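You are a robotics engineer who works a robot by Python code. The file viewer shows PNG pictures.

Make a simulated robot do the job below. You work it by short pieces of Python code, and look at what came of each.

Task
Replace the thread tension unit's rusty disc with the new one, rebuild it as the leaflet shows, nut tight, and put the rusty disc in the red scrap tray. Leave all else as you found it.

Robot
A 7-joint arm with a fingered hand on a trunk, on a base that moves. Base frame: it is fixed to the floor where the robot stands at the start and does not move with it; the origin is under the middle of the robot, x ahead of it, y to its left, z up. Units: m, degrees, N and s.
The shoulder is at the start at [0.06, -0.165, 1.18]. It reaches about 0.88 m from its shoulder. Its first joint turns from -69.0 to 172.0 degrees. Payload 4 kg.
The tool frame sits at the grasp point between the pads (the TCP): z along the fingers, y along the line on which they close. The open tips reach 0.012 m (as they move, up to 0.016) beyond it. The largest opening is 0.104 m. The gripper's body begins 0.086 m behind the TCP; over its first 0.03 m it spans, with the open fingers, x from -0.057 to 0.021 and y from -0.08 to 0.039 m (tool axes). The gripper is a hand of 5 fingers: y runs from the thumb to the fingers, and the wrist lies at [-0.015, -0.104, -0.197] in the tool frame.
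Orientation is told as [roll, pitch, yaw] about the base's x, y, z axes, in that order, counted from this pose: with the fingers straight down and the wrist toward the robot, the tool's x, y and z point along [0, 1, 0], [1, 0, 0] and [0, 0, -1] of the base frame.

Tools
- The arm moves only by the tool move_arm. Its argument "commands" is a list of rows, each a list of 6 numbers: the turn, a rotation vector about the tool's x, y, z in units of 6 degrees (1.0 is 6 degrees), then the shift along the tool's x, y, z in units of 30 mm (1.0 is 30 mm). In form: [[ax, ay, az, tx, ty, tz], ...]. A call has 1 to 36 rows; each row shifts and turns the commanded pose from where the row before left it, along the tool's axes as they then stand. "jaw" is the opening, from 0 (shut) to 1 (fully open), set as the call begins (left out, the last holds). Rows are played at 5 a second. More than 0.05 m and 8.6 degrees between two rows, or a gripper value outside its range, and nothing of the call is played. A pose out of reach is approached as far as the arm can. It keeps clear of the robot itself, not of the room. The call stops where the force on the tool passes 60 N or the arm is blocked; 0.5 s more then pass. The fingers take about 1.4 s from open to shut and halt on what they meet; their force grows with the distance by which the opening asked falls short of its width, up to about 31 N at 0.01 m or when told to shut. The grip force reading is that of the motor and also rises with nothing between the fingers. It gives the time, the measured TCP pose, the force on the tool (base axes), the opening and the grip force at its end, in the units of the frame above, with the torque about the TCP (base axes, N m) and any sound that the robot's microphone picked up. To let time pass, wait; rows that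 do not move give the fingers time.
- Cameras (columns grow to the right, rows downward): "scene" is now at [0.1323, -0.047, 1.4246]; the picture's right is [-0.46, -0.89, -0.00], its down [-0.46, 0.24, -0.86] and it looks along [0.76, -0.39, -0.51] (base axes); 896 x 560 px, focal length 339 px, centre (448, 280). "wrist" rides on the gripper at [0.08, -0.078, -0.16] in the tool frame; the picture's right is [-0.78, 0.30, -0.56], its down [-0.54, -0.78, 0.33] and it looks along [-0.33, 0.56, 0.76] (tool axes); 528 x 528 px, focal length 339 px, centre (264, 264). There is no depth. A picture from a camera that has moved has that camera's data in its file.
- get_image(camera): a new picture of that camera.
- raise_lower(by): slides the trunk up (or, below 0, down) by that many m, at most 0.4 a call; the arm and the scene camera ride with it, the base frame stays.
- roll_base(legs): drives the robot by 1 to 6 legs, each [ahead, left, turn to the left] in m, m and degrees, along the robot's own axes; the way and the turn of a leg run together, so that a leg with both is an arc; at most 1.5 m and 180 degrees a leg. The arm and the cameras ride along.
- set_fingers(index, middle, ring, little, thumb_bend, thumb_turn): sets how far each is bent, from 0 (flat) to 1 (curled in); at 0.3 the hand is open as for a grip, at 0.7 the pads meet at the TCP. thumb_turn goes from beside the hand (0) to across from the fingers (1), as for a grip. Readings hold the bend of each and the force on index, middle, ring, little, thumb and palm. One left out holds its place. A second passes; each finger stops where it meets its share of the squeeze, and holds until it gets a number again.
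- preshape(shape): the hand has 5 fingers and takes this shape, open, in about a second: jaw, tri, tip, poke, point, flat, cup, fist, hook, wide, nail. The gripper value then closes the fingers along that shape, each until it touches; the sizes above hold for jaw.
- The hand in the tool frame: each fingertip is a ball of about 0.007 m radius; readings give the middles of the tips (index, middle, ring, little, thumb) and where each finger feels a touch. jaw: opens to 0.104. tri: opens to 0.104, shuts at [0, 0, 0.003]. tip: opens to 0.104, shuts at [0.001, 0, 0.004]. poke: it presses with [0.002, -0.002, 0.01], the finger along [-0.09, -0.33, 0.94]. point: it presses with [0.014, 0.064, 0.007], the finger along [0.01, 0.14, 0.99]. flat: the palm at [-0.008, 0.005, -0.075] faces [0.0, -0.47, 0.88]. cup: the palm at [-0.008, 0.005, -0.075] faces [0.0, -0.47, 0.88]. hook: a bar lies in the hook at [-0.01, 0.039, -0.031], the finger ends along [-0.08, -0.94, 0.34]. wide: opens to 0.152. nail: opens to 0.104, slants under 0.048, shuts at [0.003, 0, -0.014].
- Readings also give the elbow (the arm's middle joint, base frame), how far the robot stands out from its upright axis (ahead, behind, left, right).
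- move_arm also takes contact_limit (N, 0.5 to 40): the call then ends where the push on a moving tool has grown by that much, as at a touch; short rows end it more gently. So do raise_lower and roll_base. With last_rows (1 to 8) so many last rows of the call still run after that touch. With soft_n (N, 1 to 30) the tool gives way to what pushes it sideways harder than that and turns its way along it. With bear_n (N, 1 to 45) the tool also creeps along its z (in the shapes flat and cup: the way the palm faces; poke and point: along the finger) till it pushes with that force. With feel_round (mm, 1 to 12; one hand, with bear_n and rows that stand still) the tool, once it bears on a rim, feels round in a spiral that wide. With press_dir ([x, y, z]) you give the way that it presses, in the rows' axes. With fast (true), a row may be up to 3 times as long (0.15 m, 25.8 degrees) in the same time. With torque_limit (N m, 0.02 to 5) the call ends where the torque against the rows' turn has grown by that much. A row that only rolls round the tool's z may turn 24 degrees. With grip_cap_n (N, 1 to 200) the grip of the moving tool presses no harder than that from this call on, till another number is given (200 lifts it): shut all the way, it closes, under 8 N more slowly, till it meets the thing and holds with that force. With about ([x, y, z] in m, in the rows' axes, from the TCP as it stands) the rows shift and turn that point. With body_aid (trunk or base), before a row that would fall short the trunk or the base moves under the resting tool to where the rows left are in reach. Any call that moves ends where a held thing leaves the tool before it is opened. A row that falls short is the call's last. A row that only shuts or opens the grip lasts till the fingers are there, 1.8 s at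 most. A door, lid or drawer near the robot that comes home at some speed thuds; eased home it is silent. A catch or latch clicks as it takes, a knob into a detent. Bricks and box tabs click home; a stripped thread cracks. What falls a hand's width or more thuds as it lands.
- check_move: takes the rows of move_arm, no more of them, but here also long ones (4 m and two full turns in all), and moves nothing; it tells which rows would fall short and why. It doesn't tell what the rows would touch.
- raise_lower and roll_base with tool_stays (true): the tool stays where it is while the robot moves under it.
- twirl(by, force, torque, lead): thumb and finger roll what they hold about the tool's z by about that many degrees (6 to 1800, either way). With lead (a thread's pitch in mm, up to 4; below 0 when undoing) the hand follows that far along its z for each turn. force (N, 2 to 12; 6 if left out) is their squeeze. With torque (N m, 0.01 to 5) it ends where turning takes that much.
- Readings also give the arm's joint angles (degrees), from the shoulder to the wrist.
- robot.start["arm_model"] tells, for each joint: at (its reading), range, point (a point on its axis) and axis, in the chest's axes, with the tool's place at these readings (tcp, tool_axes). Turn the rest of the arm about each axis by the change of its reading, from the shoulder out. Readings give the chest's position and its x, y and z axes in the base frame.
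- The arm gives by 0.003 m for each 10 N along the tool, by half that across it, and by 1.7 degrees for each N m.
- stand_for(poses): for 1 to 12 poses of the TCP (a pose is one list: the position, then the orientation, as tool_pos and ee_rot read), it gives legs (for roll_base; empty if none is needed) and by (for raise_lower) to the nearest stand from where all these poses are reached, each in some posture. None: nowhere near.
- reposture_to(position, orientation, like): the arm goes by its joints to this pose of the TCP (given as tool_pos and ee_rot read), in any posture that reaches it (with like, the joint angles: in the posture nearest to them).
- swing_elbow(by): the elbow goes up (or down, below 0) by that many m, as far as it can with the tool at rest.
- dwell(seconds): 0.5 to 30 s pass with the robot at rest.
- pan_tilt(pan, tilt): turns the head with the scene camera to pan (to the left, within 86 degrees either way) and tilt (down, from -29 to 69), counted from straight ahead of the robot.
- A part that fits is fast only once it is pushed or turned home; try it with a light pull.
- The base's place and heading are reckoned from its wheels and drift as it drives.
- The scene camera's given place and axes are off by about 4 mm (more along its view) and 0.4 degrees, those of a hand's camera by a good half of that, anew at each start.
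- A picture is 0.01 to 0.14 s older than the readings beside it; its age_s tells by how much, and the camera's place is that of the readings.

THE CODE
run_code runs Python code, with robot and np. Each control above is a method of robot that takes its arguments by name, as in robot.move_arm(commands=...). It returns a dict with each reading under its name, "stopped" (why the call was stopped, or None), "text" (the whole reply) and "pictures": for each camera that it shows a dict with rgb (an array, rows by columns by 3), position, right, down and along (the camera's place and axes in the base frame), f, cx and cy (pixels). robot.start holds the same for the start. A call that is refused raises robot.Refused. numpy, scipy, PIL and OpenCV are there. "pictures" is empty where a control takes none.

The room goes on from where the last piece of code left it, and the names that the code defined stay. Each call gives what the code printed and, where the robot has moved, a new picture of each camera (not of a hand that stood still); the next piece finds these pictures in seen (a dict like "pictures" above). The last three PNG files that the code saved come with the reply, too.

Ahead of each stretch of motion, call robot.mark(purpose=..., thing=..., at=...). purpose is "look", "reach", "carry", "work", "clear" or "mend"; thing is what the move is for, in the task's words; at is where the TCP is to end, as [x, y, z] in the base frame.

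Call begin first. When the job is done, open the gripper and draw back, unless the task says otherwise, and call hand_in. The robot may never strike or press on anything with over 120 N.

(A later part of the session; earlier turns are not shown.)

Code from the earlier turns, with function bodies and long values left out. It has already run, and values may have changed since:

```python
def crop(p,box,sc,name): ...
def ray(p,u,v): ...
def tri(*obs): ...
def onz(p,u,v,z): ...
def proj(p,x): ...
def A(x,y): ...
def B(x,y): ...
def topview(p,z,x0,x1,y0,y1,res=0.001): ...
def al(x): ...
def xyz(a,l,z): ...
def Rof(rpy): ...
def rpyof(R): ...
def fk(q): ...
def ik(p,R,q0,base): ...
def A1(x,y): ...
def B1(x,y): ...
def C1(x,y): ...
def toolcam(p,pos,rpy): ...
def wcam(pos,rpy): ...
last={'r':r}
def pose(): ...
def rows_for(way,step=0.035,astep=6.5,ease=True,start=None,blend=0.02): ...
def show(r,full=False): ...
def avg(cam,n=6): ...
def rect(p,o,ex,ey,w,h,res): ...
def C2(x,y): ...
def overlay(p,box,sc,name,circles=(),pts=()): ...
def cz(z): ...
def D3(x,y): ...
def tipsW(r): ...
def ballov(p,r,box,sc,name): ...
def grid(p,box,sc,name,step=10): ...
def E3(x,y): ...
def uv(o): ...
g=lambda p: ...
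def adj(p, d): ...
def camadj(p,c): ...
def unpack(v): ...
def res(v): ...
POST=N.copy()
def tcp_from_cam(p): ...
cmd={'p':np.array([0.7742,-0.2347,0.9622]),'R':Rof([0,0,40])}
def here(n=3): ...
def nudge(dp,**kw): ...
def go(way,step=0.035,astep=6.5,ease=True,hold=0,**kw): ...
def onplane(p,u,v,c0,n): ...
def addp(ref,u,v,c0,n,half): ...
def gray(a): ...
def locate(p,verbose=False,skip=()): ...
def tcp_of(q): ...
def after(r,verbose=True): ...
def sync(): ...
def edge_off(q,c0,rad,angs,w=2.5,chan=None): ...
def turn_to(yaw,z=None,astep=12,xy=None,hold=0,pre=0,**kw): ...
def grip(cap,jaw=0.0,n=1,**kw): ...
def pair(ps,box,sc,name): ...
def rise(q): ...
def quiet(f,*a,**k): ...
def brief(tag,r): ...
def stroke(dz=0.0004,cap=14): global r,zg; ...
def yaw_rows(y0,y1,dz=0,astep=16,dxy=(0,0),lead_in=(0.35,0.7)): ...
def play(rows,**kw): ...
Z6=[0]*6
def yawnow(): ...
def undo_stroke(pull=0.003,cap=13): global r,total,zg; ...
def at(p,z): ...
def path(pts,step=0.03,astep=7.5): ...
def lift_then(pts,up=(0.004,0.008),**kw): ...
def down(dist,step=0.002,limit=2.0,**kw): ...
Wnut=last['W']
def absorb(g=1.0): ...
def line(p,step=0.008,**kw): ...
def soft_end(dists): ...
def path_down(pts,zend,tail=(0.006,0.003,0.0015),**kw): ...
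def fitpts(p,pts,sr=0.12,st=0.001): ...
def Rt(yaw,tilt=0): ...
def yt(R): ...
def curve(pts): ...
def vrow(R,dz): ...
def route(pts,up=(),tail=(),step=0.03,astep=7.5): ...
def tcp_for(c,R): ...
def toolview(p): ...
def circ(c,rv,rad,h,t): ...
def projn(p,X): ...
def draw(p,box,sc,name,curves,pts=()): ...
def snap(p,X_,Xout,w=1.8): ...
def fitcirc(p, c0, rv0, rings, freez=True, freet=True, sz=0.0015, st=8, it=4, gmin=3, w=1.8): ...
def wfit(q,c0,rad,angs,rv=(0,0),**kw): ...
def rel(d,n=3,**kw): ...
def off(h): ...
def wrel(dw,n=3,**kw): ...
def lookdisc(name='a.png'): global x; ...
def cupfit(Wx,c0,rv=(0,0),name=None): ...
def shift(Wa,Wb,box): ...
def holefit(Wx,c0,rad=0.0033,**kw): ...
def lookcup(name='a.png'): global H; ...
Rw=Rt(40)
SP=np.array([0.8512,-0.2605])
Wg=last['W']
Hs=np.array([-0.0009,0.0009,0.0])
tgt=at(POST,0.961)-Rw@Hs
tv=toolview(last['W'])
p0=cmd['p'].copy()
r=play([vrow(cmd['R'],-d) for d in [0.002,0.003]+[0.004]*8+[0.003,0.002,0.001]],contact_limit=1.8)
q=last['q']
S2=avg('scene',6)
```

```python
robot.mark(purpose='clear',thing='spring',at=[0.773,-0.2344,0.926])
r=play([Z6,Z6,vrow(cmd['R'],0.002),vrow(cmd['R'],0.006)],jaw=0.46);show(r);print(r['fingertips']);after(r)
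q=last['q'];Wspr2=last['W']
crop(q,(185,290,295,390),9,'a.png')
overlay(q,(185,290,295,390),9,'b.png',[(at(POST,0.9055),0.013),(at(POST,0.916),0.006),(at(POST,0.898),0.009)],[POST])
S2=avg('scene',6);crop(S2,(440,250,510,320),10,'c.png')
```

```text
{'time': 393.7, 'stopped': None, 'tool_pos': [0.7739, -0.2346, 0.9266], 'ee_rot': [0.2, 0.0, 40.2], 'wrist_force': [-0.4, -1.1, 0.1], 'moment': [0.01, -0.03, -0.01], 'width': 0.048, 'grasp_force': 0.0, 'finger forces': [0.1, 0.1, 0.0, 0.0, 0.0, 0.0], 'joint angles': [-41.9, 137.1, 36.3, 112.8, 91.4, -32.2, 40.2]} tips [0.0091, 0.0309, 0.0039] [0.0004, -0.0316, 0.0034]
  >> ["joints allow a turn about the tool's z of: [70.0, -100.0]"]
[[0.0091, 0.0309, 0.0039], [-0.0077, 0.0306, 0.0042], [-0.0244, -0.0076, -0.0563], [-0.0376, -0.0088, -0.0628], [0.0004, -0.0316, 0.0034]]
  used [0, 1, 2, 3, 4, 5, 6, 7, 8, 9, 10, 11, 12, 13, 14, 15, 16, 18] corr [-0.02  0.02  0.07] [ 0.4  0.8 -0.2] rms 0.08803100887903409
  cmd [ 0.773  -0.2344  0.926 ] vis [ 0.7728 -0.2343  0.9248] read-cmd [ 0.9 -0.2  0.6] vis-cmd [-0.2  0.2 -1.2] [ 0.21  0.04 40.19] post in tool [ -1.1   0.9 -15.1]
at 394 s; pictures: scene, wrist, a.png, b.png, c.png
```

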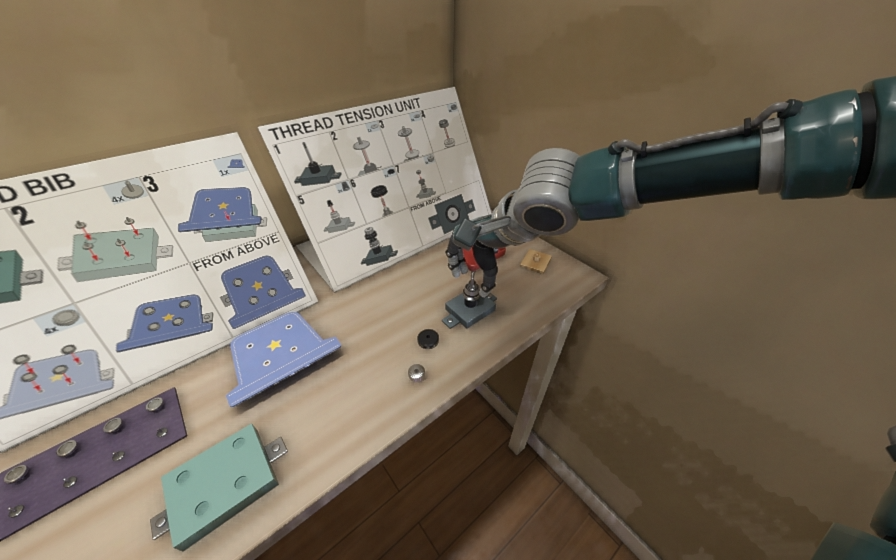

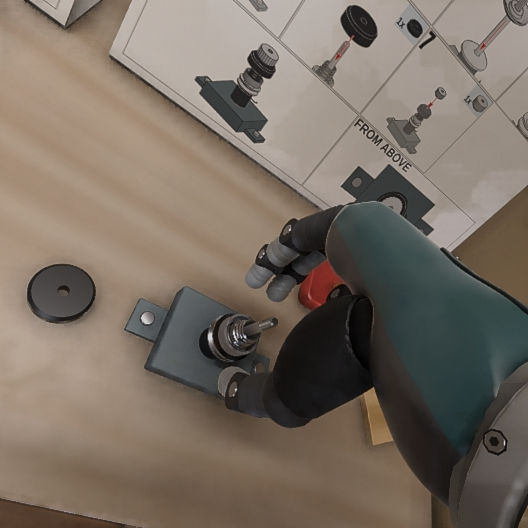

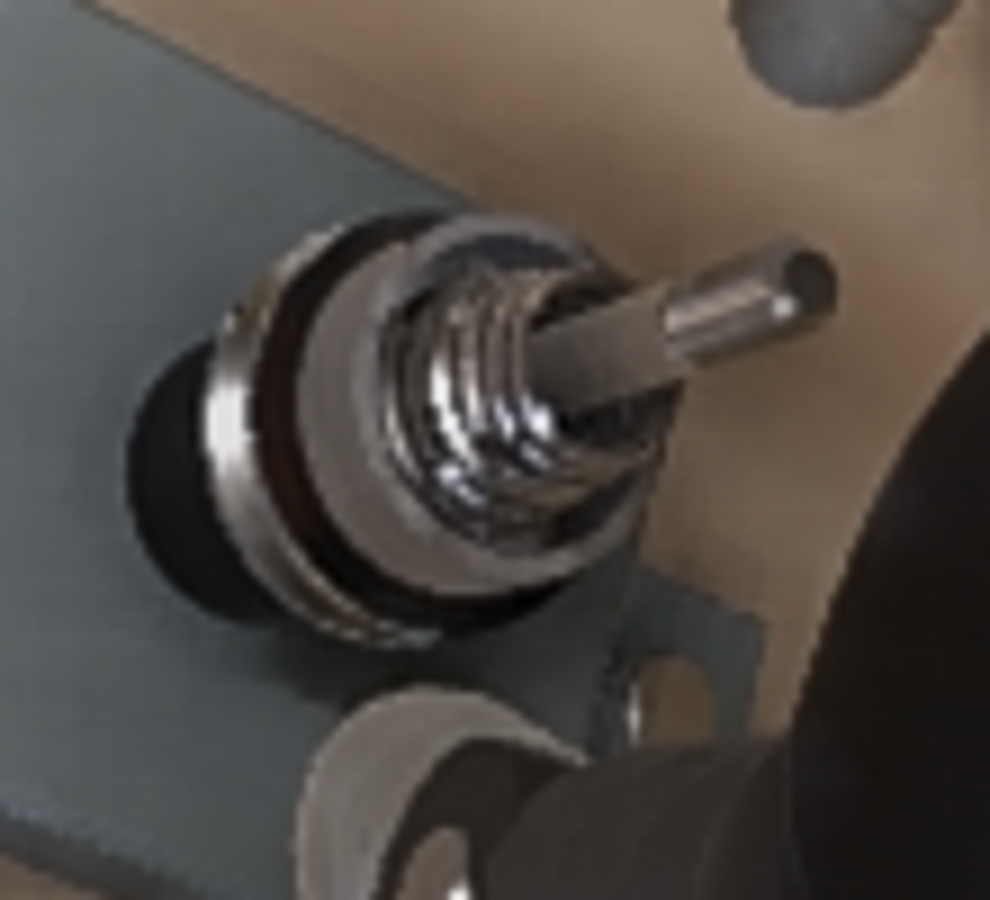

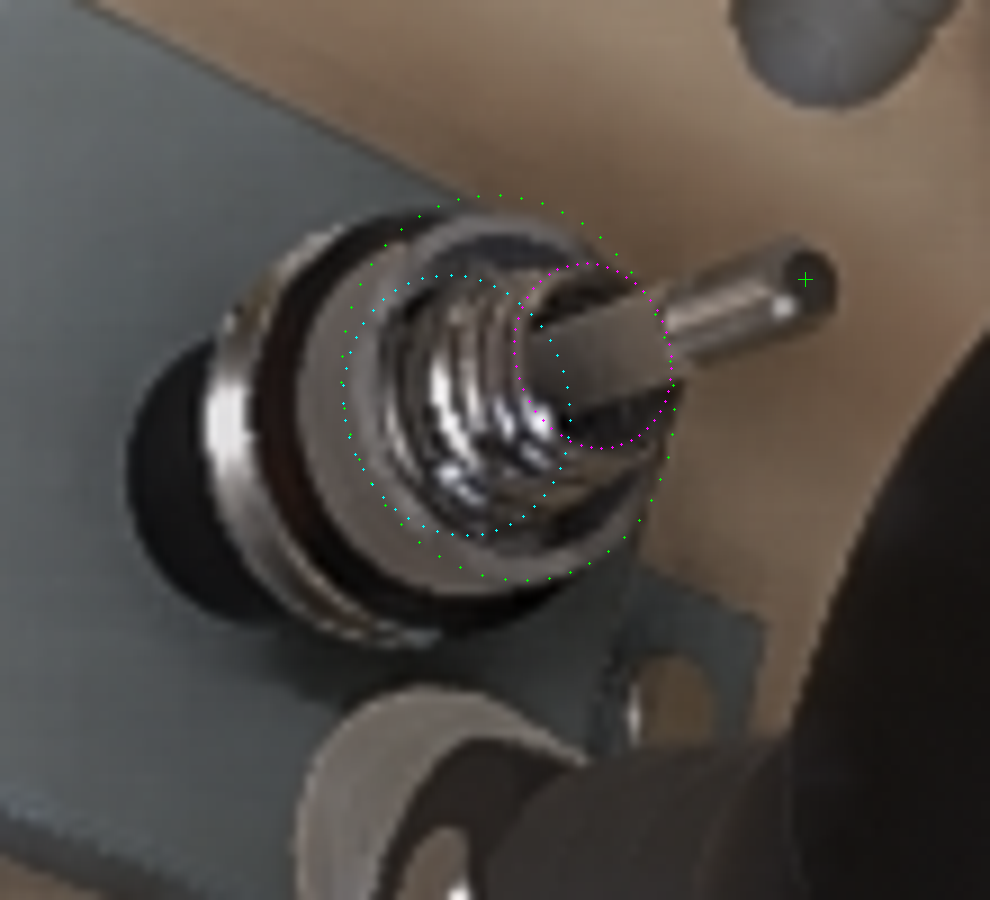

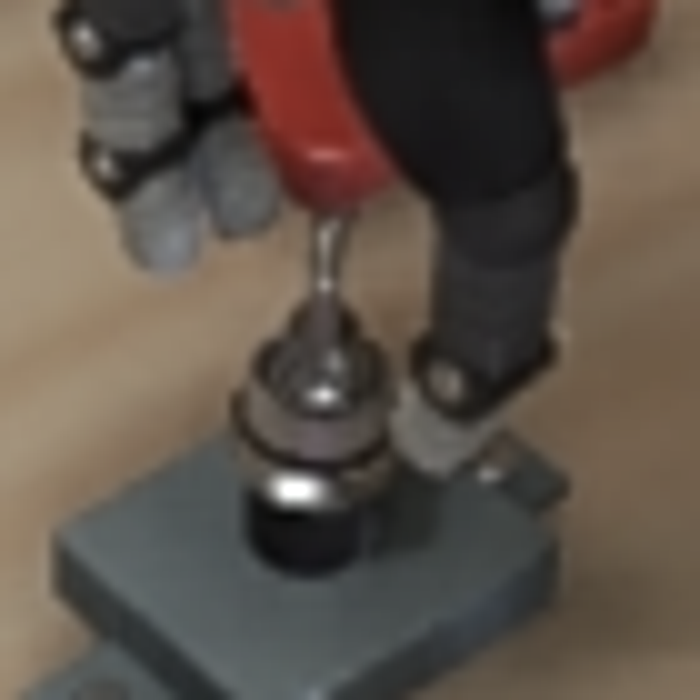

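```python
q=last['q']
d0=onz(q,63.7,291,0.8605);print(d0)
x,P=fitcirc(q,d0,[0,0],[(0.0034,0,np.arange(0,360,15)),(0.0175,-0.0025,np.arange(-70,71,10))],freez=False,freet=False,w=1.5,gmin=2)
overlay(q,(15,250,115,340),8,'b.png',[(at(x,0.8605),0.0034),(at(x,0.858),0.0175),(at(x,0.85),0.0175)])
DP=x[:2].copy()
Hd=np.array([0.0005,0.001,0])
tgt=at(DP,0.881)-Rw@Hd
robot.mark(purpose='reach',thing='dial',at=[float(tgt[0]),float(tgt[1]),0.8625])
p0=cmd['p'].copy()
r=play(route([(at(p0[:2]*0.75+tgt[:2]*0.25,0.948),40,0),(at(p0[:2]*0.15+tgt[:2]*0.85,0.925),40,0),(tgt,40,0)],up=(0.008,),tail=(0.007,0.003),step=0.02),jaw=0.48);show(r);after(r)
q=last['q']
x,P=fitcirc(q,at(DP,0.8605),[0,0],[(0.0034,0,np.arange(0,360,15))],freez=False,freet=False,w=1.5,gmin=2)
overlay(q,(180,270,310,400),7,'a.png',[(at(x,0.8605),0.0034),(at(x,0.858),0.0175),(at(x,0.85),0.0175)])
print('dial in tool',last['R'].T@(x[:3]-last['p'])*1000)
```

```text
[ 0.7    -0.1692  0.8605]
  fit n 39 c(mm) [ 700.15 -168.94  860.5 ] tilt [ 0. -0.] rms px 0.37
{'time': 396.3, 'stopped': None, 'tool_pos': [0.7, -0.1698, 0.881], 'ee_rot': [0.2, -0.1, 40.2], 'wrist_force': [-0.1, -0.3, -0.4], 'moment': [-0.01, 0.01, -0.02], 'width': 0.0493, 'grasp_force': 0.1, 'finger forces': [0.0, 0.0, 0.0, 0.1, 0.1, 0.0], 'joint angles': [-51.8, 143.0, 45.5, 123.8, 64.8, -39.4, 73.9]} tips [0.0093, 0.0316, 0.004] [0.0, -0.0328, 0.0032]
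  >> ["joints allow a turn about the tool's z of: [30.0, -20.0]"]
  used [5, 6, 7, 8, 9, 10, 11, 12, 18] corr [0.03 0.01 0.09] [1.6 1.  0.1] rms 0.05815852149696846
  cmd [ 0.6997 -0.17    0.881 ] vis [ 0.7007 -0.169   0.8812] read-cmd [0.3 0.2 0. ] vis-cmd [1.  1.  0.2] [ 0.18  0.05 40.2 ] post in tool [-97.3  13.8 -59.1]
  fit n 21 c(mm) [ 699.88 -168.81  860.5 ] tilt [0. 0.] rms px 0.65
dial in tool [ 0.6214 -0.5287 20.6968]
at 396 s; pictures: scene, wrist, b.png, a.png
```

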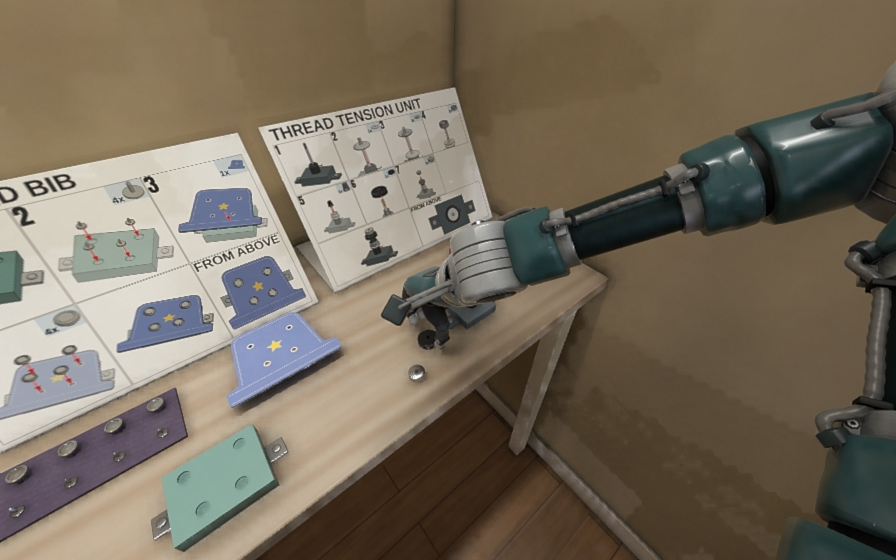

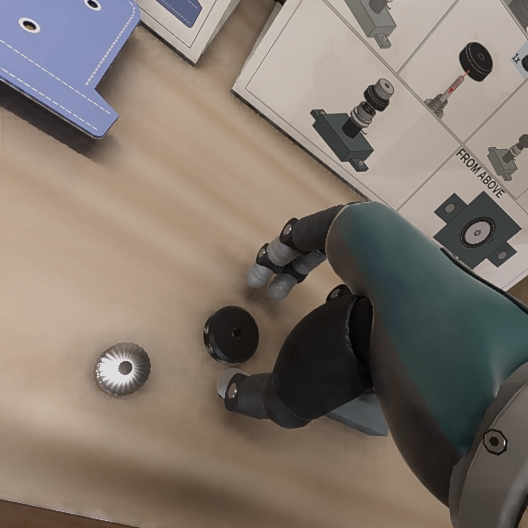

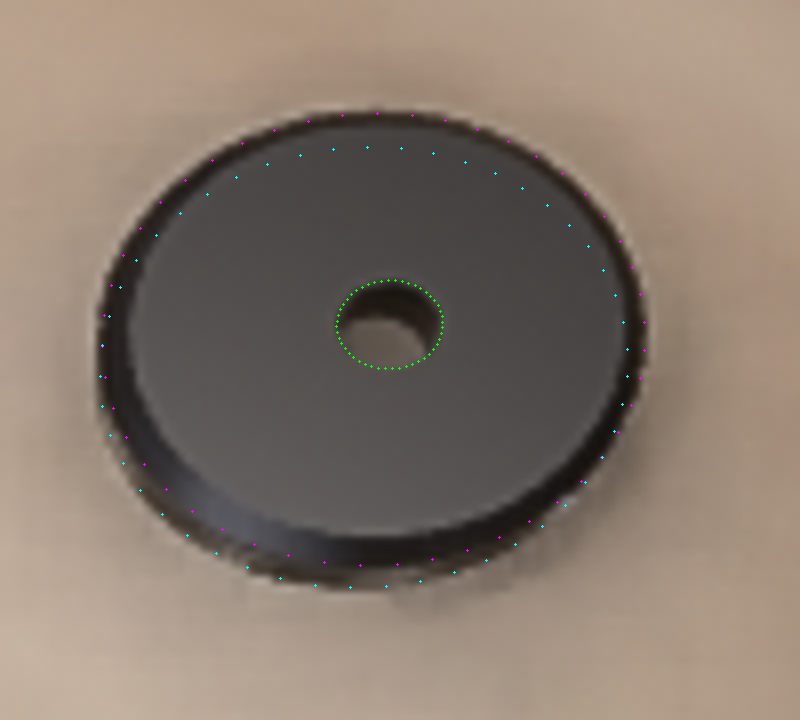

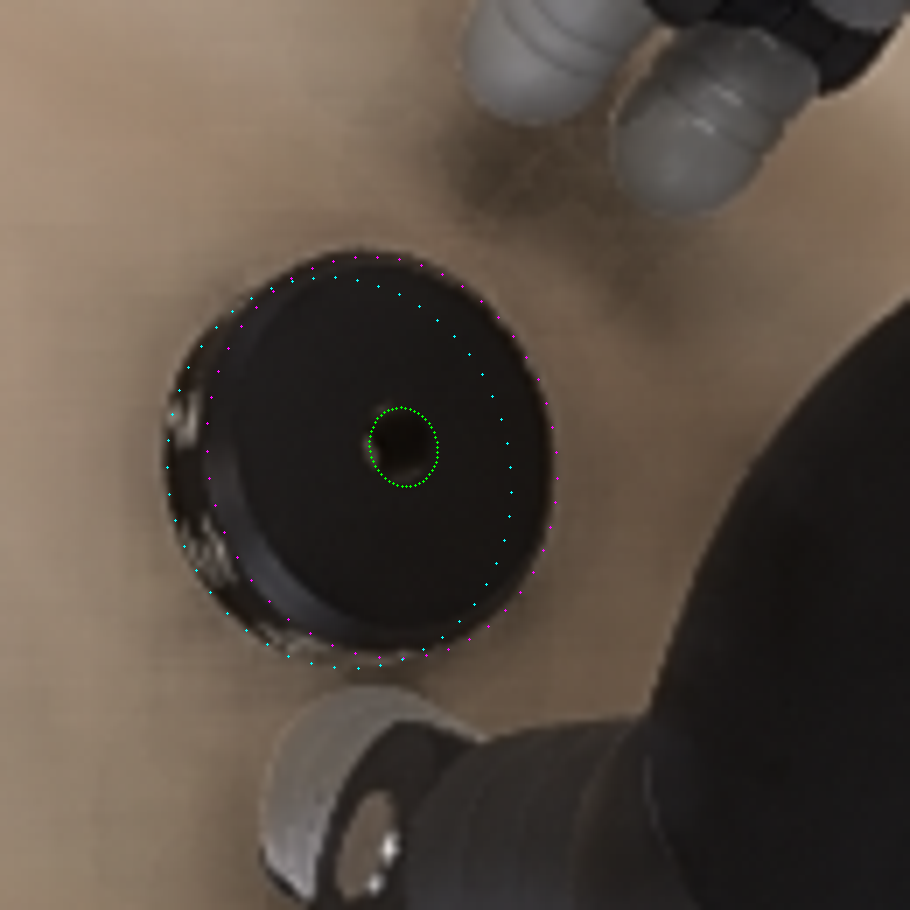

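```python
r=play([vrow(cmd['R'],-d) for d in (0.003,0.005,0.005,0.003,0.0015,0.001)],contact_limit=1.8);show(r);after(r)
if r['stopped']: cmd['p'][2]=(last['p'][2]+r['tool_pos'][2])/2
print('dial in tool',last['R'].T@(at(DP,0.8605)-last['p'])*1000)
if last['p'][2]<0.8645:
    r=play([Z6]*5,jaw=0,grip_cap_n=5);show(r);print(r['fingertips']);after(r)
Wg=last['W'];q=last['q']
overlay(q,(180,270,310,400),7,'a.png',[(at(DP,0.8605),0.0034),(at(DP,0.858),0.0175),(at(DP,0.85),0.0175)])
```

```text
{'time': 397.8, 'stopped': None, 'tool_pos': [0.6993, -0.1713, 0.863], 'ee_rot': [0.2, 0.0, 40.2], 'wrist_force': [0.2, 0.6, 0.4], 'moment': [0.03, 0.01, -0.02], 'width': 0.0493, 'grasp_force': 0.0, 'finger forces': [0.0, 0.4, 0.0, 0.0, 0.0, 0.0], 'joint angles': [-54.7, 143.0, 45.3, 123.8, 60.0, -39.5, 76.9]} tips [0.0093, 0.0316, 0.004] [0.0, -0.0328, 0.0032]
  >> ['touch: [-, [-0.0123, 0.0314, 0.0123], -, -, -]', "joints allow a turn about the tool's z of: [30.0, -20.0]"]
  used [5, 6, 7, 8, 9, 10, 18] corr [0.01 0.04 0.05] [ 0.7  0.4 -0.1] rms 0.05660820645497368
  cmd [ 0.6997 -0.17    0.8625] vis [ 0.6999 -0.1693  0.8623] read-cmd [-0.4 -1.3  0.5] vis-cmd [ 0.2  0.6 -0.2] [ 0.11  0.13 40.15] post in tool [-97.6  14.6 -77.8]
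dial in tool [0.103  0.4674 1.8392]
{'time': 399.6, 'stopped': None, 'tool_pos': [0.6994, -0.171, 0.8632], 'ee_rot': [0.2, -0.1, 40.2], 'wrist_force': [-0.5, 0.8, 0.7], 'moment': [-0.01, 0.01, -0.03], 'width': 0.0277, 'grasp_force': 5.0, 'finger forces': [2.8, 2.7, 0.0, 0.1, 5.1, 0.0], 'joint angles': [-54.7, 143.1, 45.3, 123.8, 60.0, -39.5, 76.9]} tips [0.009, 0.02, 0.0043] [0.0003, -0.0238, 0.0032]
  >> ['mean force: [0.01, 0.11, 0.3]', 'touch: [[0.0058, 0.0159, 0.0038], [-0.0062, 0.016, 0.0048], -, -, [0.0001, -0.0179, 0.0036]]', "joints allow a turn about the tool's z of: [30.0, -20.0]"]
[[0.009, 0.02, 0.0043], [-0.0095, 0.0197, 0.004], [-0.0253, -0.0068, -0.0608], [-0.0362, -0.0074, -0.0668], [0.0003, -0.0238, 0.0032]]
  used [5, 6, 7, 8, 9, 10, 18] corr [0.01 0.06 0.04] [ 0.8  0.4 -0.2] rms 0.059229419031654254
  cmd [ 0.6997 -0.17    0.8625] vis [ 0.7    -0.1691  0.8625] read-cmd [-0.3 -1.   0.7] vis-cmd [0.3 0.9 0. ] [ 0.13  0.12 40.16] post in tool [-97.7  14.3 -77.7]
at 400 s; pictures: scene, wrist, a.png
```

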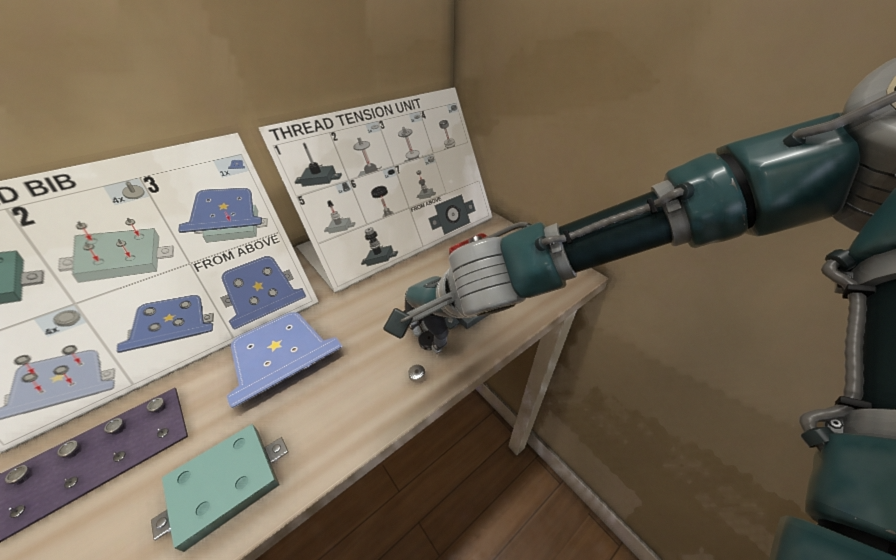

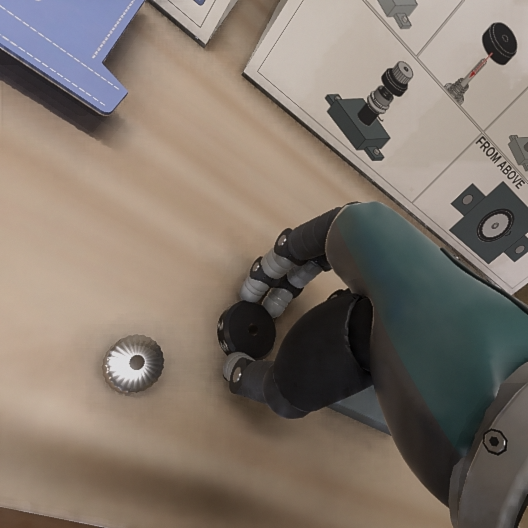

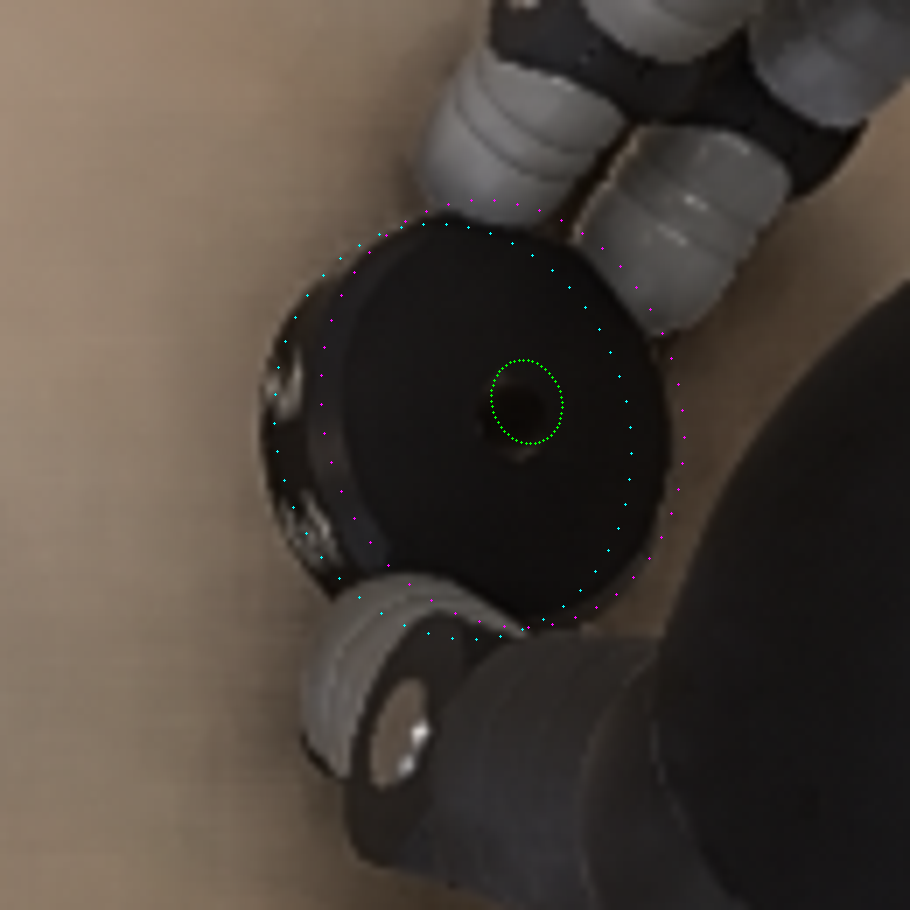

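```python
Hd=np.array([0.0001,-0.0006,0.0])
tgt=at(POST,0.957)-Rw@Hd
robot.mark(purpose='carry',thing='dial',at=[0.7742,-0.2345,0.929])
p0=cmd['p'].copy()
r=play(route([(at(p0[:2]*0.85+tgt[:2]*0.15,0.942),40,0),(at(p0[:2]*0.4+tgt[:2]*0.6,0.970),40,0),(tgt,40,0)],up=(0.003,0.007,0.012),tail=(0.004,0.002),step=0.02));show(r);after(r)
q=last['q'];W8=avg('wrist',12);tv=toolview(W8)
def bright(p,g=0.55):
    p=dict(p);p['rgb']=(255*(p['rgb']/255.)**g).astype('u1');return p
pair([bright(Wg),bright(W8)],(205,285,295,375),7,'a.png')
x,P=fitcirc(tv,Hd+[0,0,0.002],[0,0],[(0.0175,0.0105,np.arange(-50,71,10)),(0.0175,0.0025,np.arange(150,211,10))],freez=False,freet=False,w=1.5,gmin=2)
overlay(bright(tv),(190,270,320,400),7,'b.png',[(x[:3],0.0034),(x[:3]+[0,0,0.0025],0.0175),(x[:3]+[0,0,0.0105],0.0175),(x[:3],0.0155)],[last['R'].T@(POST-last['p'])])
e=off(x[:3]+[0,0,0.0105])
```

```text
{'time': 402.7, 'stopped': None, 'tool_pos': [0.7764, -0.2337, 0.9556], 'ee_rot': [0.3, 0.0, 40.2], 'wrist_force': [-0.1, -0.1, -1.0], 'moment': [0.0, -0.03, 0.0], 'width': 0.0274, 'grasp_force': 5.3, 'finger forces': [2.8, 2.6, 0.0, 0.0, 4.6, 0.0], 'joint angles': [-45.6, 132.0, 47.6, 111.2, 93.1, -42.4, 35.8]} tips [0.009, 0.02, 0.0043] [0.0003, -0.0238, 0.0032]
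  >> ['touch: [[0.0057, 0.0163, 0.004], [-0.0057, 0.015, 0.0043], -, -, [-0.0004, -0.0181, 0.0053]]', "joints allow a turn about the tool's z of: [80.0, -100.0]"]
  used [0, 1, 2, 3, 4, 5, 6, 7, 8, 9, 10, 11, 12, 13, 14, 15, 16, 17, 18, 19] corr [ 0.01 -0.01  0.04] [ 0.2  1.4 -0.2] rms 0.033423629637209545
  cmd [ 0.7747 -0.2342  0.957 ] vis [ 0.7754 -0.2335  0.956 ] read-cmd [ 1.7  0.5 -1.4] vis-cmd [ 0.7  0.7 -1. ] [ 0.23  0.08 40.18] post in tool [-0.1 -1.5 16. ]
  fit n 17 c(mm) [ 0.66 -1.76  2.  ] tilt [0. 0.] rms px 0.35
  hole - post tip (mm) [-0.64  0.41  3.54]
at 403 s; pictures: scene, wrist, a.png, b.png
```

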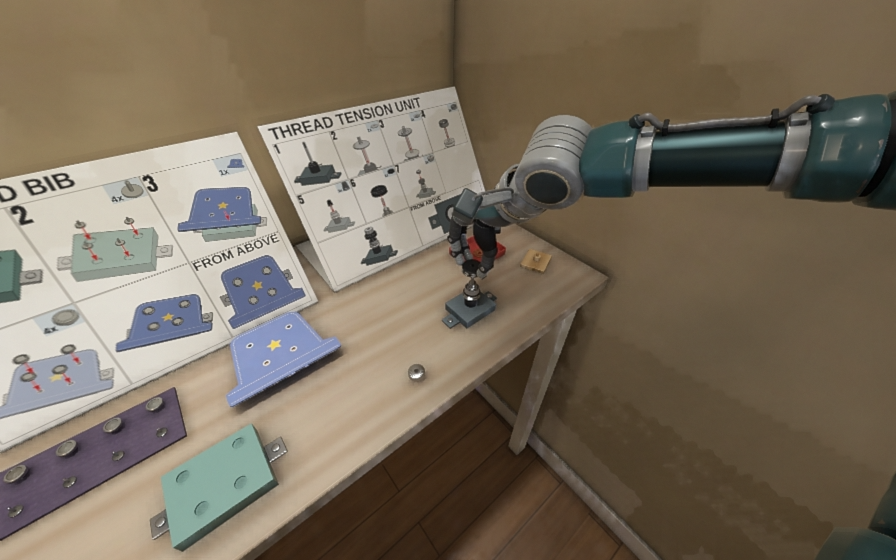

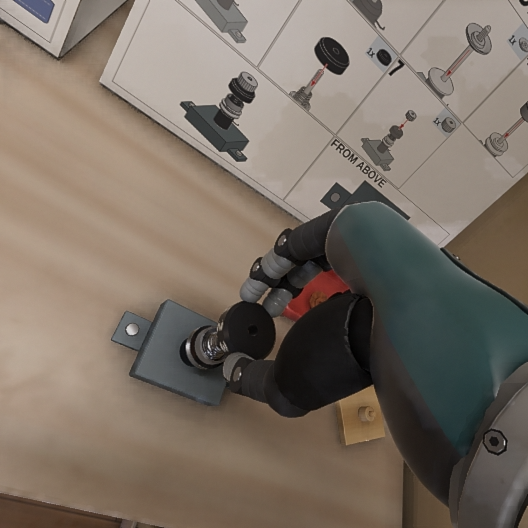

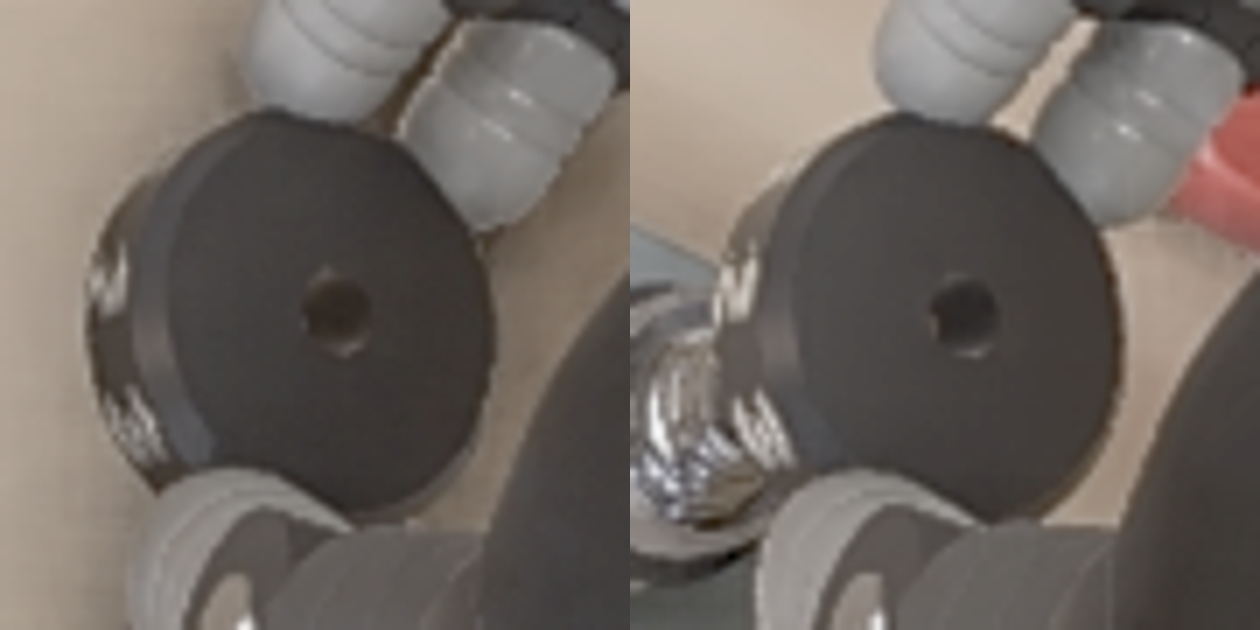

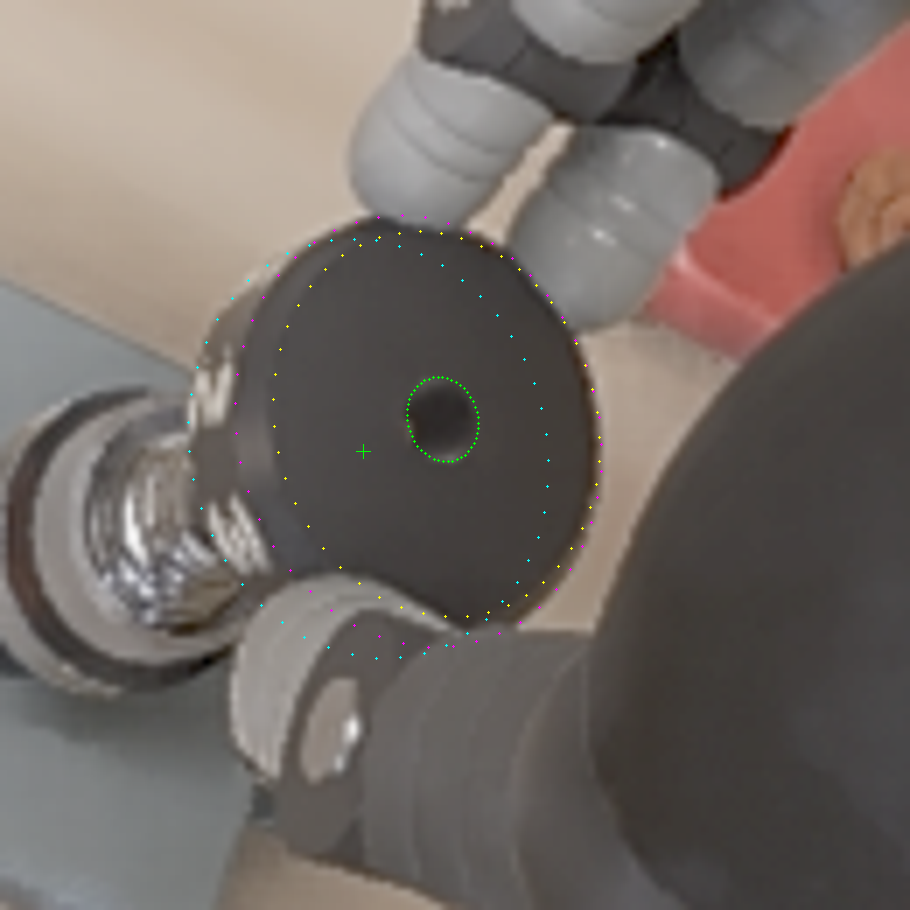

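```python
H=x[:3]+[0,0,0.0105]
r=wrel([-e[0]*0.9,-e[1]*0.9,-0.002],n=3);e=off(H)
if np.hypot(*e[:2])<0.0007:
    r=down(0.009,0.0015,1.6);e=off(H)
overlay(bright(toolview(last['W'])),(190,270,320,400),7,'b.png',[(x[:3],0.0034),(x[:3]+[0,0,0.0025],0.0175),(x[:3]+[0,0,0.0105],0.0175)],[last['R'].T@(POST-last['p'])])
```

```text
{'time': 403.8, 'stopped': None, 'tool_pos': [0.7759, -0.235, 0.9541], 'ee_rot': [0.3, 0.0, 40.2], 'wrist_force': [0.7, -0.1, -0.1], 'moment': [0.03, 0.0, 0.01], 'width': 0.0274, 'grasp_force': 4.9, 'finger forces': [2.7, 2.5, 0.0, 0.0, 4.7, 0.1], 'joint angles': [-45.8, 131.9, 47.4, 111.3, 92.8, -42.2, 36.0]} tips [0.009, 0.02, 0.0043] [0.0003, -0.0238, 0.0032]
  >> ['touch: [[0.0067, 0.0159, 0.004], [-0.0056, 0.0163, 0.0044], -, -, [0.0002, -0.0174, 0.0046]]', "joints allow a turn about the tool's z of: [80.0, -100.0]"]
  used [0, 1, 2, 3, 4, 5, 6, 7, 8, 9, 10, 11, 12, 13, 14, 15, 16, 17, 18, 19] corr [0.02 0.06 0.04] [ 0.4 -0.1 -0.9] rms 0.031187860813952396
  cmd [ 0.7753 -0.2346  0.955 ] vis [ 0.7759 -0.2343  0.954 ] read-cmd [ 0.6 -0.4 -0.9] vis-cmd [ 0.6  0.3 -1. ] [ 0.21  0.14 40.15] post in tool [ 0.9 -1.4 14.1]
  hole - post tip (mm) [-0.13 -0.39  1.61]
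{'time': 405.5, 'stopped': None, 'tool_pos': [0.7766, -0.2347, 0.9454], 'ee_rot': [0.2, -0.1, 40.2], 'wrist_force': [0.3, 0.0, -0.2], 'moment': [0.0, 0.01, -0.01], 'width': 0.0268, 'grasp_force': 5.2, 'finger forces': [2.5, 2.4, 0.0, 0.1, 4.7, 0.0], 'joint angles': [-46.5, 132.1, 46.8, 111.7, 91.2, -41.1, 37.2]} tips [0.009, 0.02, 0.0043] [0.0003, -0.0238, 0.0032]
  >> ['touch: [[0.0061, 0.0161, 0.0037], [-0.0063, 0.0144, 0.004], -, -, [-0.0003, -0.0192, 0.0049]]', "joints allow a turn about the tool's z of: [80.0, -100.0]"]
  used [0, 1, 2, 3, 4, 5, 6, 7, 8, 9, 10, 11, 12, 13, 14, 15, 16, 18, 19] corr [0.1  0.02 0.04] [-0.5  0.3  0.5] rms 0.029493310339233955
  cmd [ 0.7753 -0.2346  0.946 ] vis [ 0.7755 -0.2336  0.9453] read-cmd [ 1.3 -0.1 -0.6] vis-cmd [ 0.1  1.  -0.7] [ 0.21  0.06 40.2 ] post in tool [ 0.1 -1.5  5.3]
  hole - post tip (mm) [-0.58  0.31 -7.16]
at 405 s; pictures: scene, wrist, b.png
```

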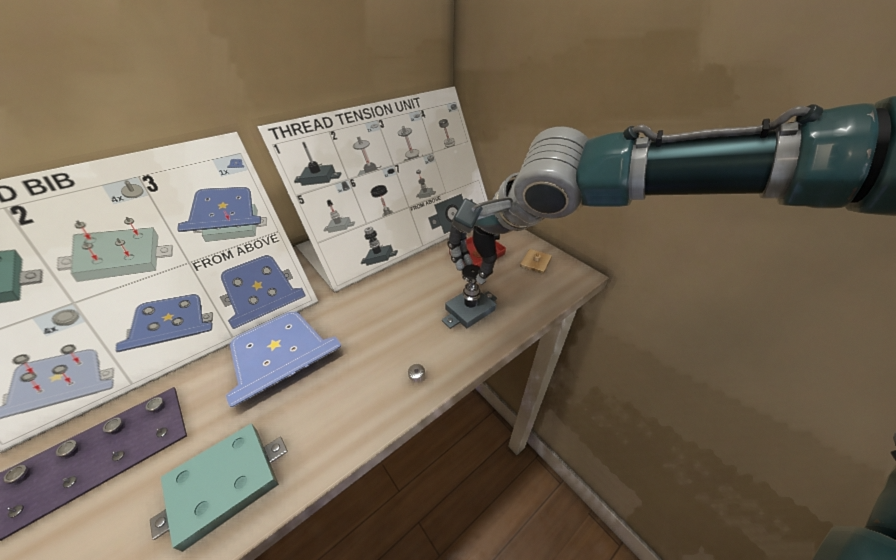

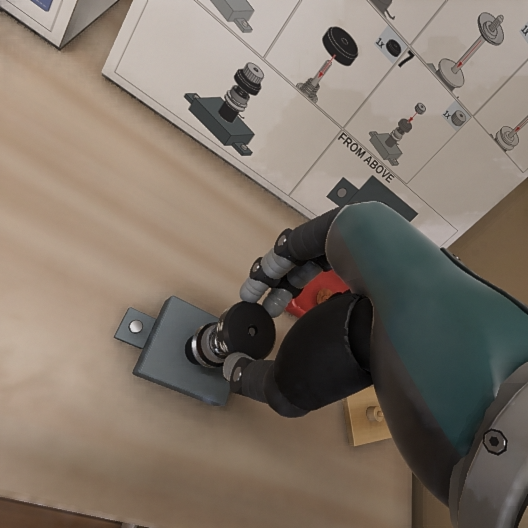

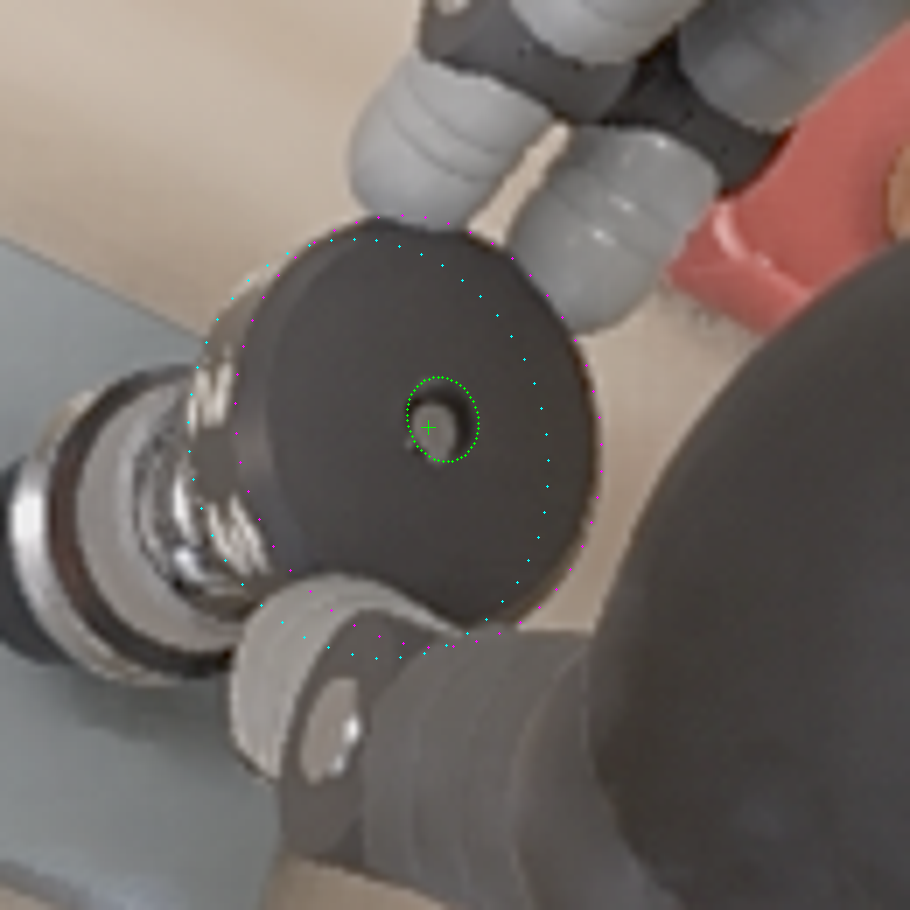

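```python
p0=cmd['p'].copy()
r=play([vrow(cmd['R'],-d) for d in (0.002,0.003,0.003,0.003,0.002,0.0015,0.001,0.001,0.001,0.001,0.001)],contact_limit=1.6);show(r);after(r)
if r['stopped']: cmd['p'][2]=(last['p'][2]+r['tool_pos'][2])/2
e=off(H)
overlay(bright(toolview(last['W'])),(190,270,320,400),7,'b.png',[(x[:3],0.0034),(x[:3]+[0,0,0.0025],0.0175),(x[:3]+[0,0,0.0105],0.0175)],[last['R'].T@(POST-last['p'])])
S2=avg('scene',6);crop(S2,(440,250,510,320),10,'c.png')
```

```text
{'time': 408.0, 'stopped': "stopped in row 10: the force on the tool changed by as much as was asked; the commanded pose now lies on the row's line, as far along as the tool got", 'tool_pos': [0.7763, -0.2346, 0.9296], 'ee_rot': [0.2, 0.0, 40.2], 'wrist_force': [-0.7, 0.0, 1.0], 'moment': [0.0, -0.03, 0.0], 'width': 0.0296, 'grasp_force': 5.3, 'finger forces': [2.0, 2.9, 0.0, 0.0, 4.7, 0.1], 'joint angles': [-47.7, 132.3, 45.6, 112.2, 88.7, -39.4, 38.9]} tips [0.009, 0.02, 0.0043] [0.0003, -0.0238, 0.0032]
  >> ['touch: [[0.0062, 0.0158, 0.0039], [-0.0076, 0.0151, 0.005], -, -, [0.0001, -0.0182, 0.0045]]', "joints allow a turn about the tool's z of: [80.0, -100.0]", "stopped in row 10: the force on the tool changed by as much as was asked; the commanded pose now lies on the row's line, as far along as the tool got"]
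  used [0, 1, 2, 3, 4, 5, 6, 7, 8, 9, 10, 11, 12, 13, 14, 15, 16, 18] corr [0.05 0.11 0.05] [-0.1  0.4 -1.1] rms 0.04968681419230952
  cmd [ 0.7753 -0.2346  0.9265] vis [ 0.7755 -0.2342  0.9302] read-cmd [1.  0.  3.1] vis-cmd [0.2 0.4 3.7] [ 0.2   0.22 40.15] post in tool [ 0.6 -1.3 -9.8]
  hole - post tip (mm) [ -0.52  -0.28 -22.26]
at 408 s; pictures: scene, wrist, b.png, c.png
```

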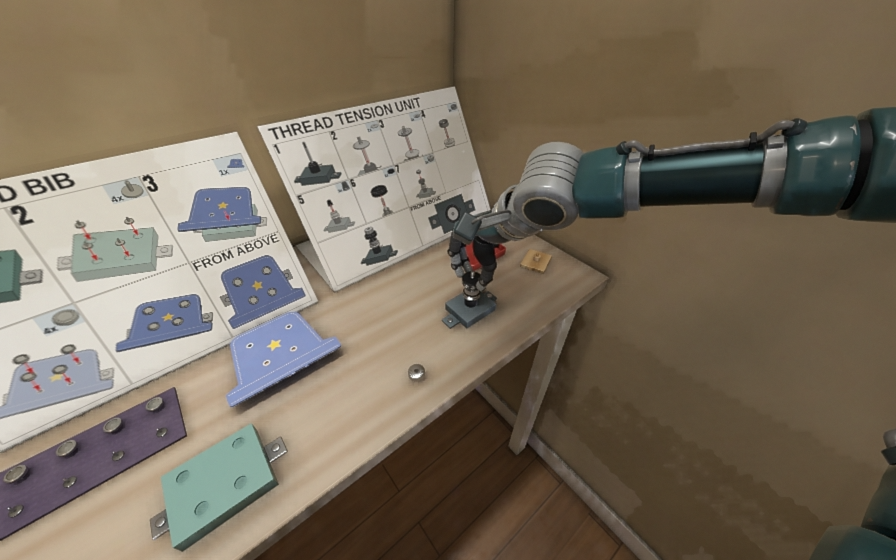

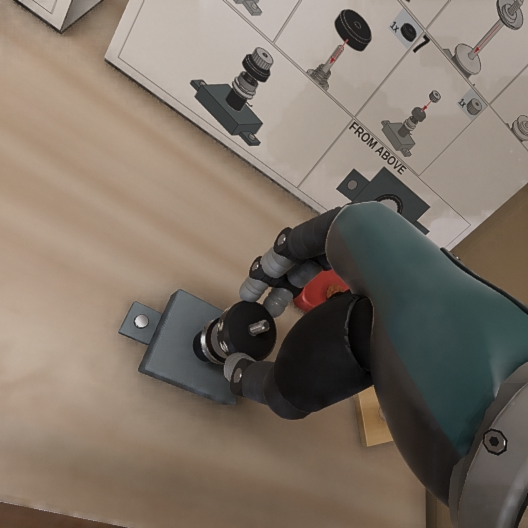

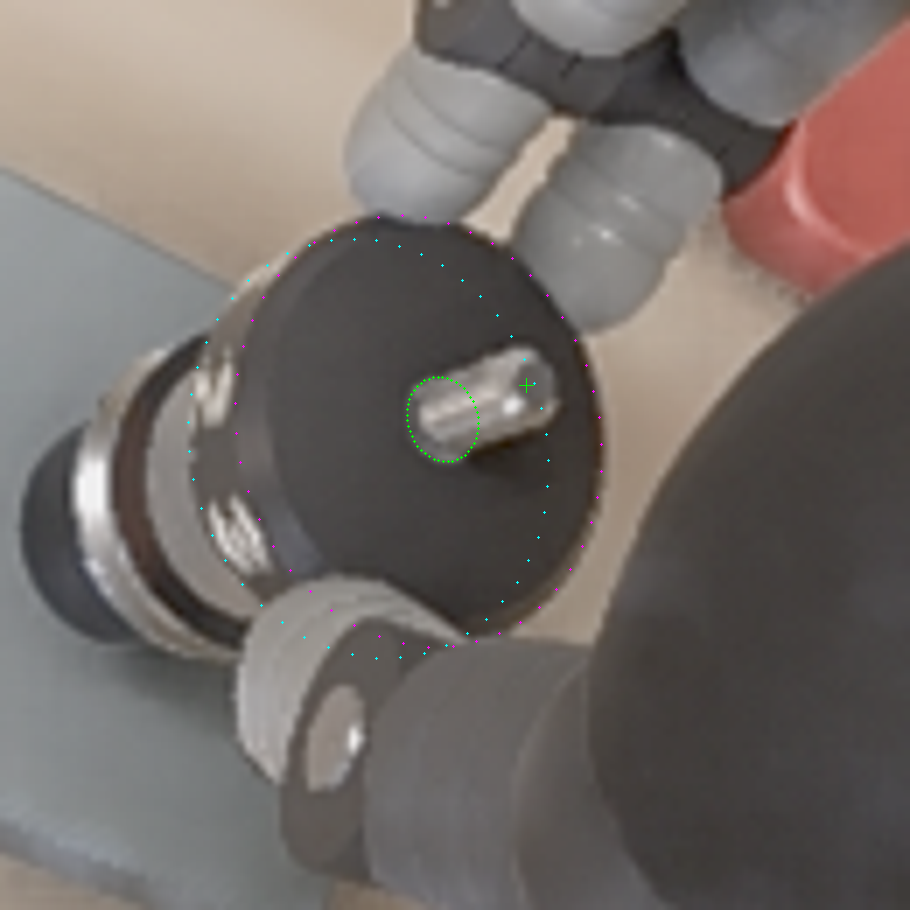

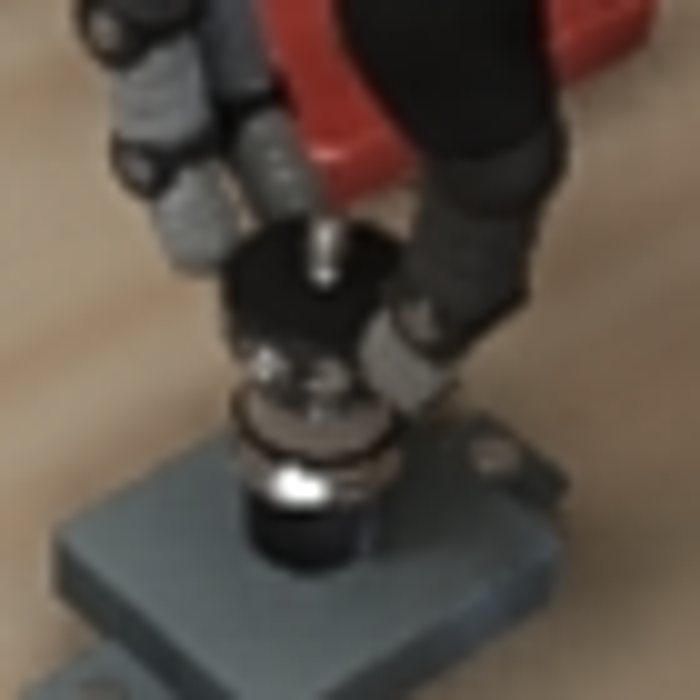

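```python
robot.mark(purpose='clear',thing='dial',at=[0.7753,-0.2346,0.944])
r=play([Z6,Z6,vrow(cmd['R'],0.003),vrow(cmd['R'],0.006),vrow(cmd['R'],0.005)],jaw=0.46);show(r);after(r)
q=last['q'];Wdial2=avg('wrist',8);q=locate(Wdial2)
overlay(bright(q),(180,290,290,390),9,'b.png',[(at(POST,0.9275),0.0155),(at(POST,0.925),0.0175),(at(POST,0.917),0.0175),(at(POST,0.9275),0.0034)],[POST])
x_,P=fitcirc(q,at(POST,0.9275),[0,0],[(0.0175,-0.0025,np.arange(-100,11,10)),(0.0155,0,np.arange(100,200,10))],freez=True,freet=False,w=1.5,gmin=1.5)
S2=avg('scene',8);crop(S2,(440,250,510,320),10,'c.png')
print('nut',onz(S2,417,371,0.86))
crop(Wnut,(190,270,320,400),7,'a.png')
```

```text
{'time': 410.4, 'stopped': None, 'tool_pos': [0.7749, -0.2338, 0.9447], 'ee_rot': [0.2, -0.1, 40.2], 'wrist_force': [-0.2, 0.7, -0.4], 'moment': [0.0, 0.0, 0.02], 'width': 0.0476, 'grasp_force': 0.1, 'finger forces': [0.0, 0.0, 0.1, 0.1, 0.0, 0.0], 'joint angles': [-46.4, 132.2, 46.3, 111.8, 91.0, -40.7, 37.4]} tips [0.0086, 0.0308, 0.0041] [0.0001, -0.0323, 0.0029]
  >> ["joints allow a turn about the tool's z of: [80.0, -100.0]"]
  used [0, 1, 2, 3, 4, 5, 6, 7, 8, 9, 10, 11, 12, 13, 14, 15, 16, 18, 19] corr [ 0.13  0.09 -0.  ] [-0.4  0.2 -0.7] rms 0.055978425190681136
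  cmd [ 0.7753 -0.2346  0.9439] vis [ 0.7751 -0.2336  0.9437] read-cmd [-0.4  0.8  0.8] vis-cmd [-0.2  1.  -0.2] [ 0.2   0.08 40.17] post in tool [-0.1 -1.3  3.7]
  fit n 22 c(mm) [ 772.49 -234.45  930.04] tilt [-0.  0.] rms px 0.09
nut [ 0.6291 -0.1619  0.86  ]
at 410 s; pictures: scene, wrist, b.png, c.png, a.png
```

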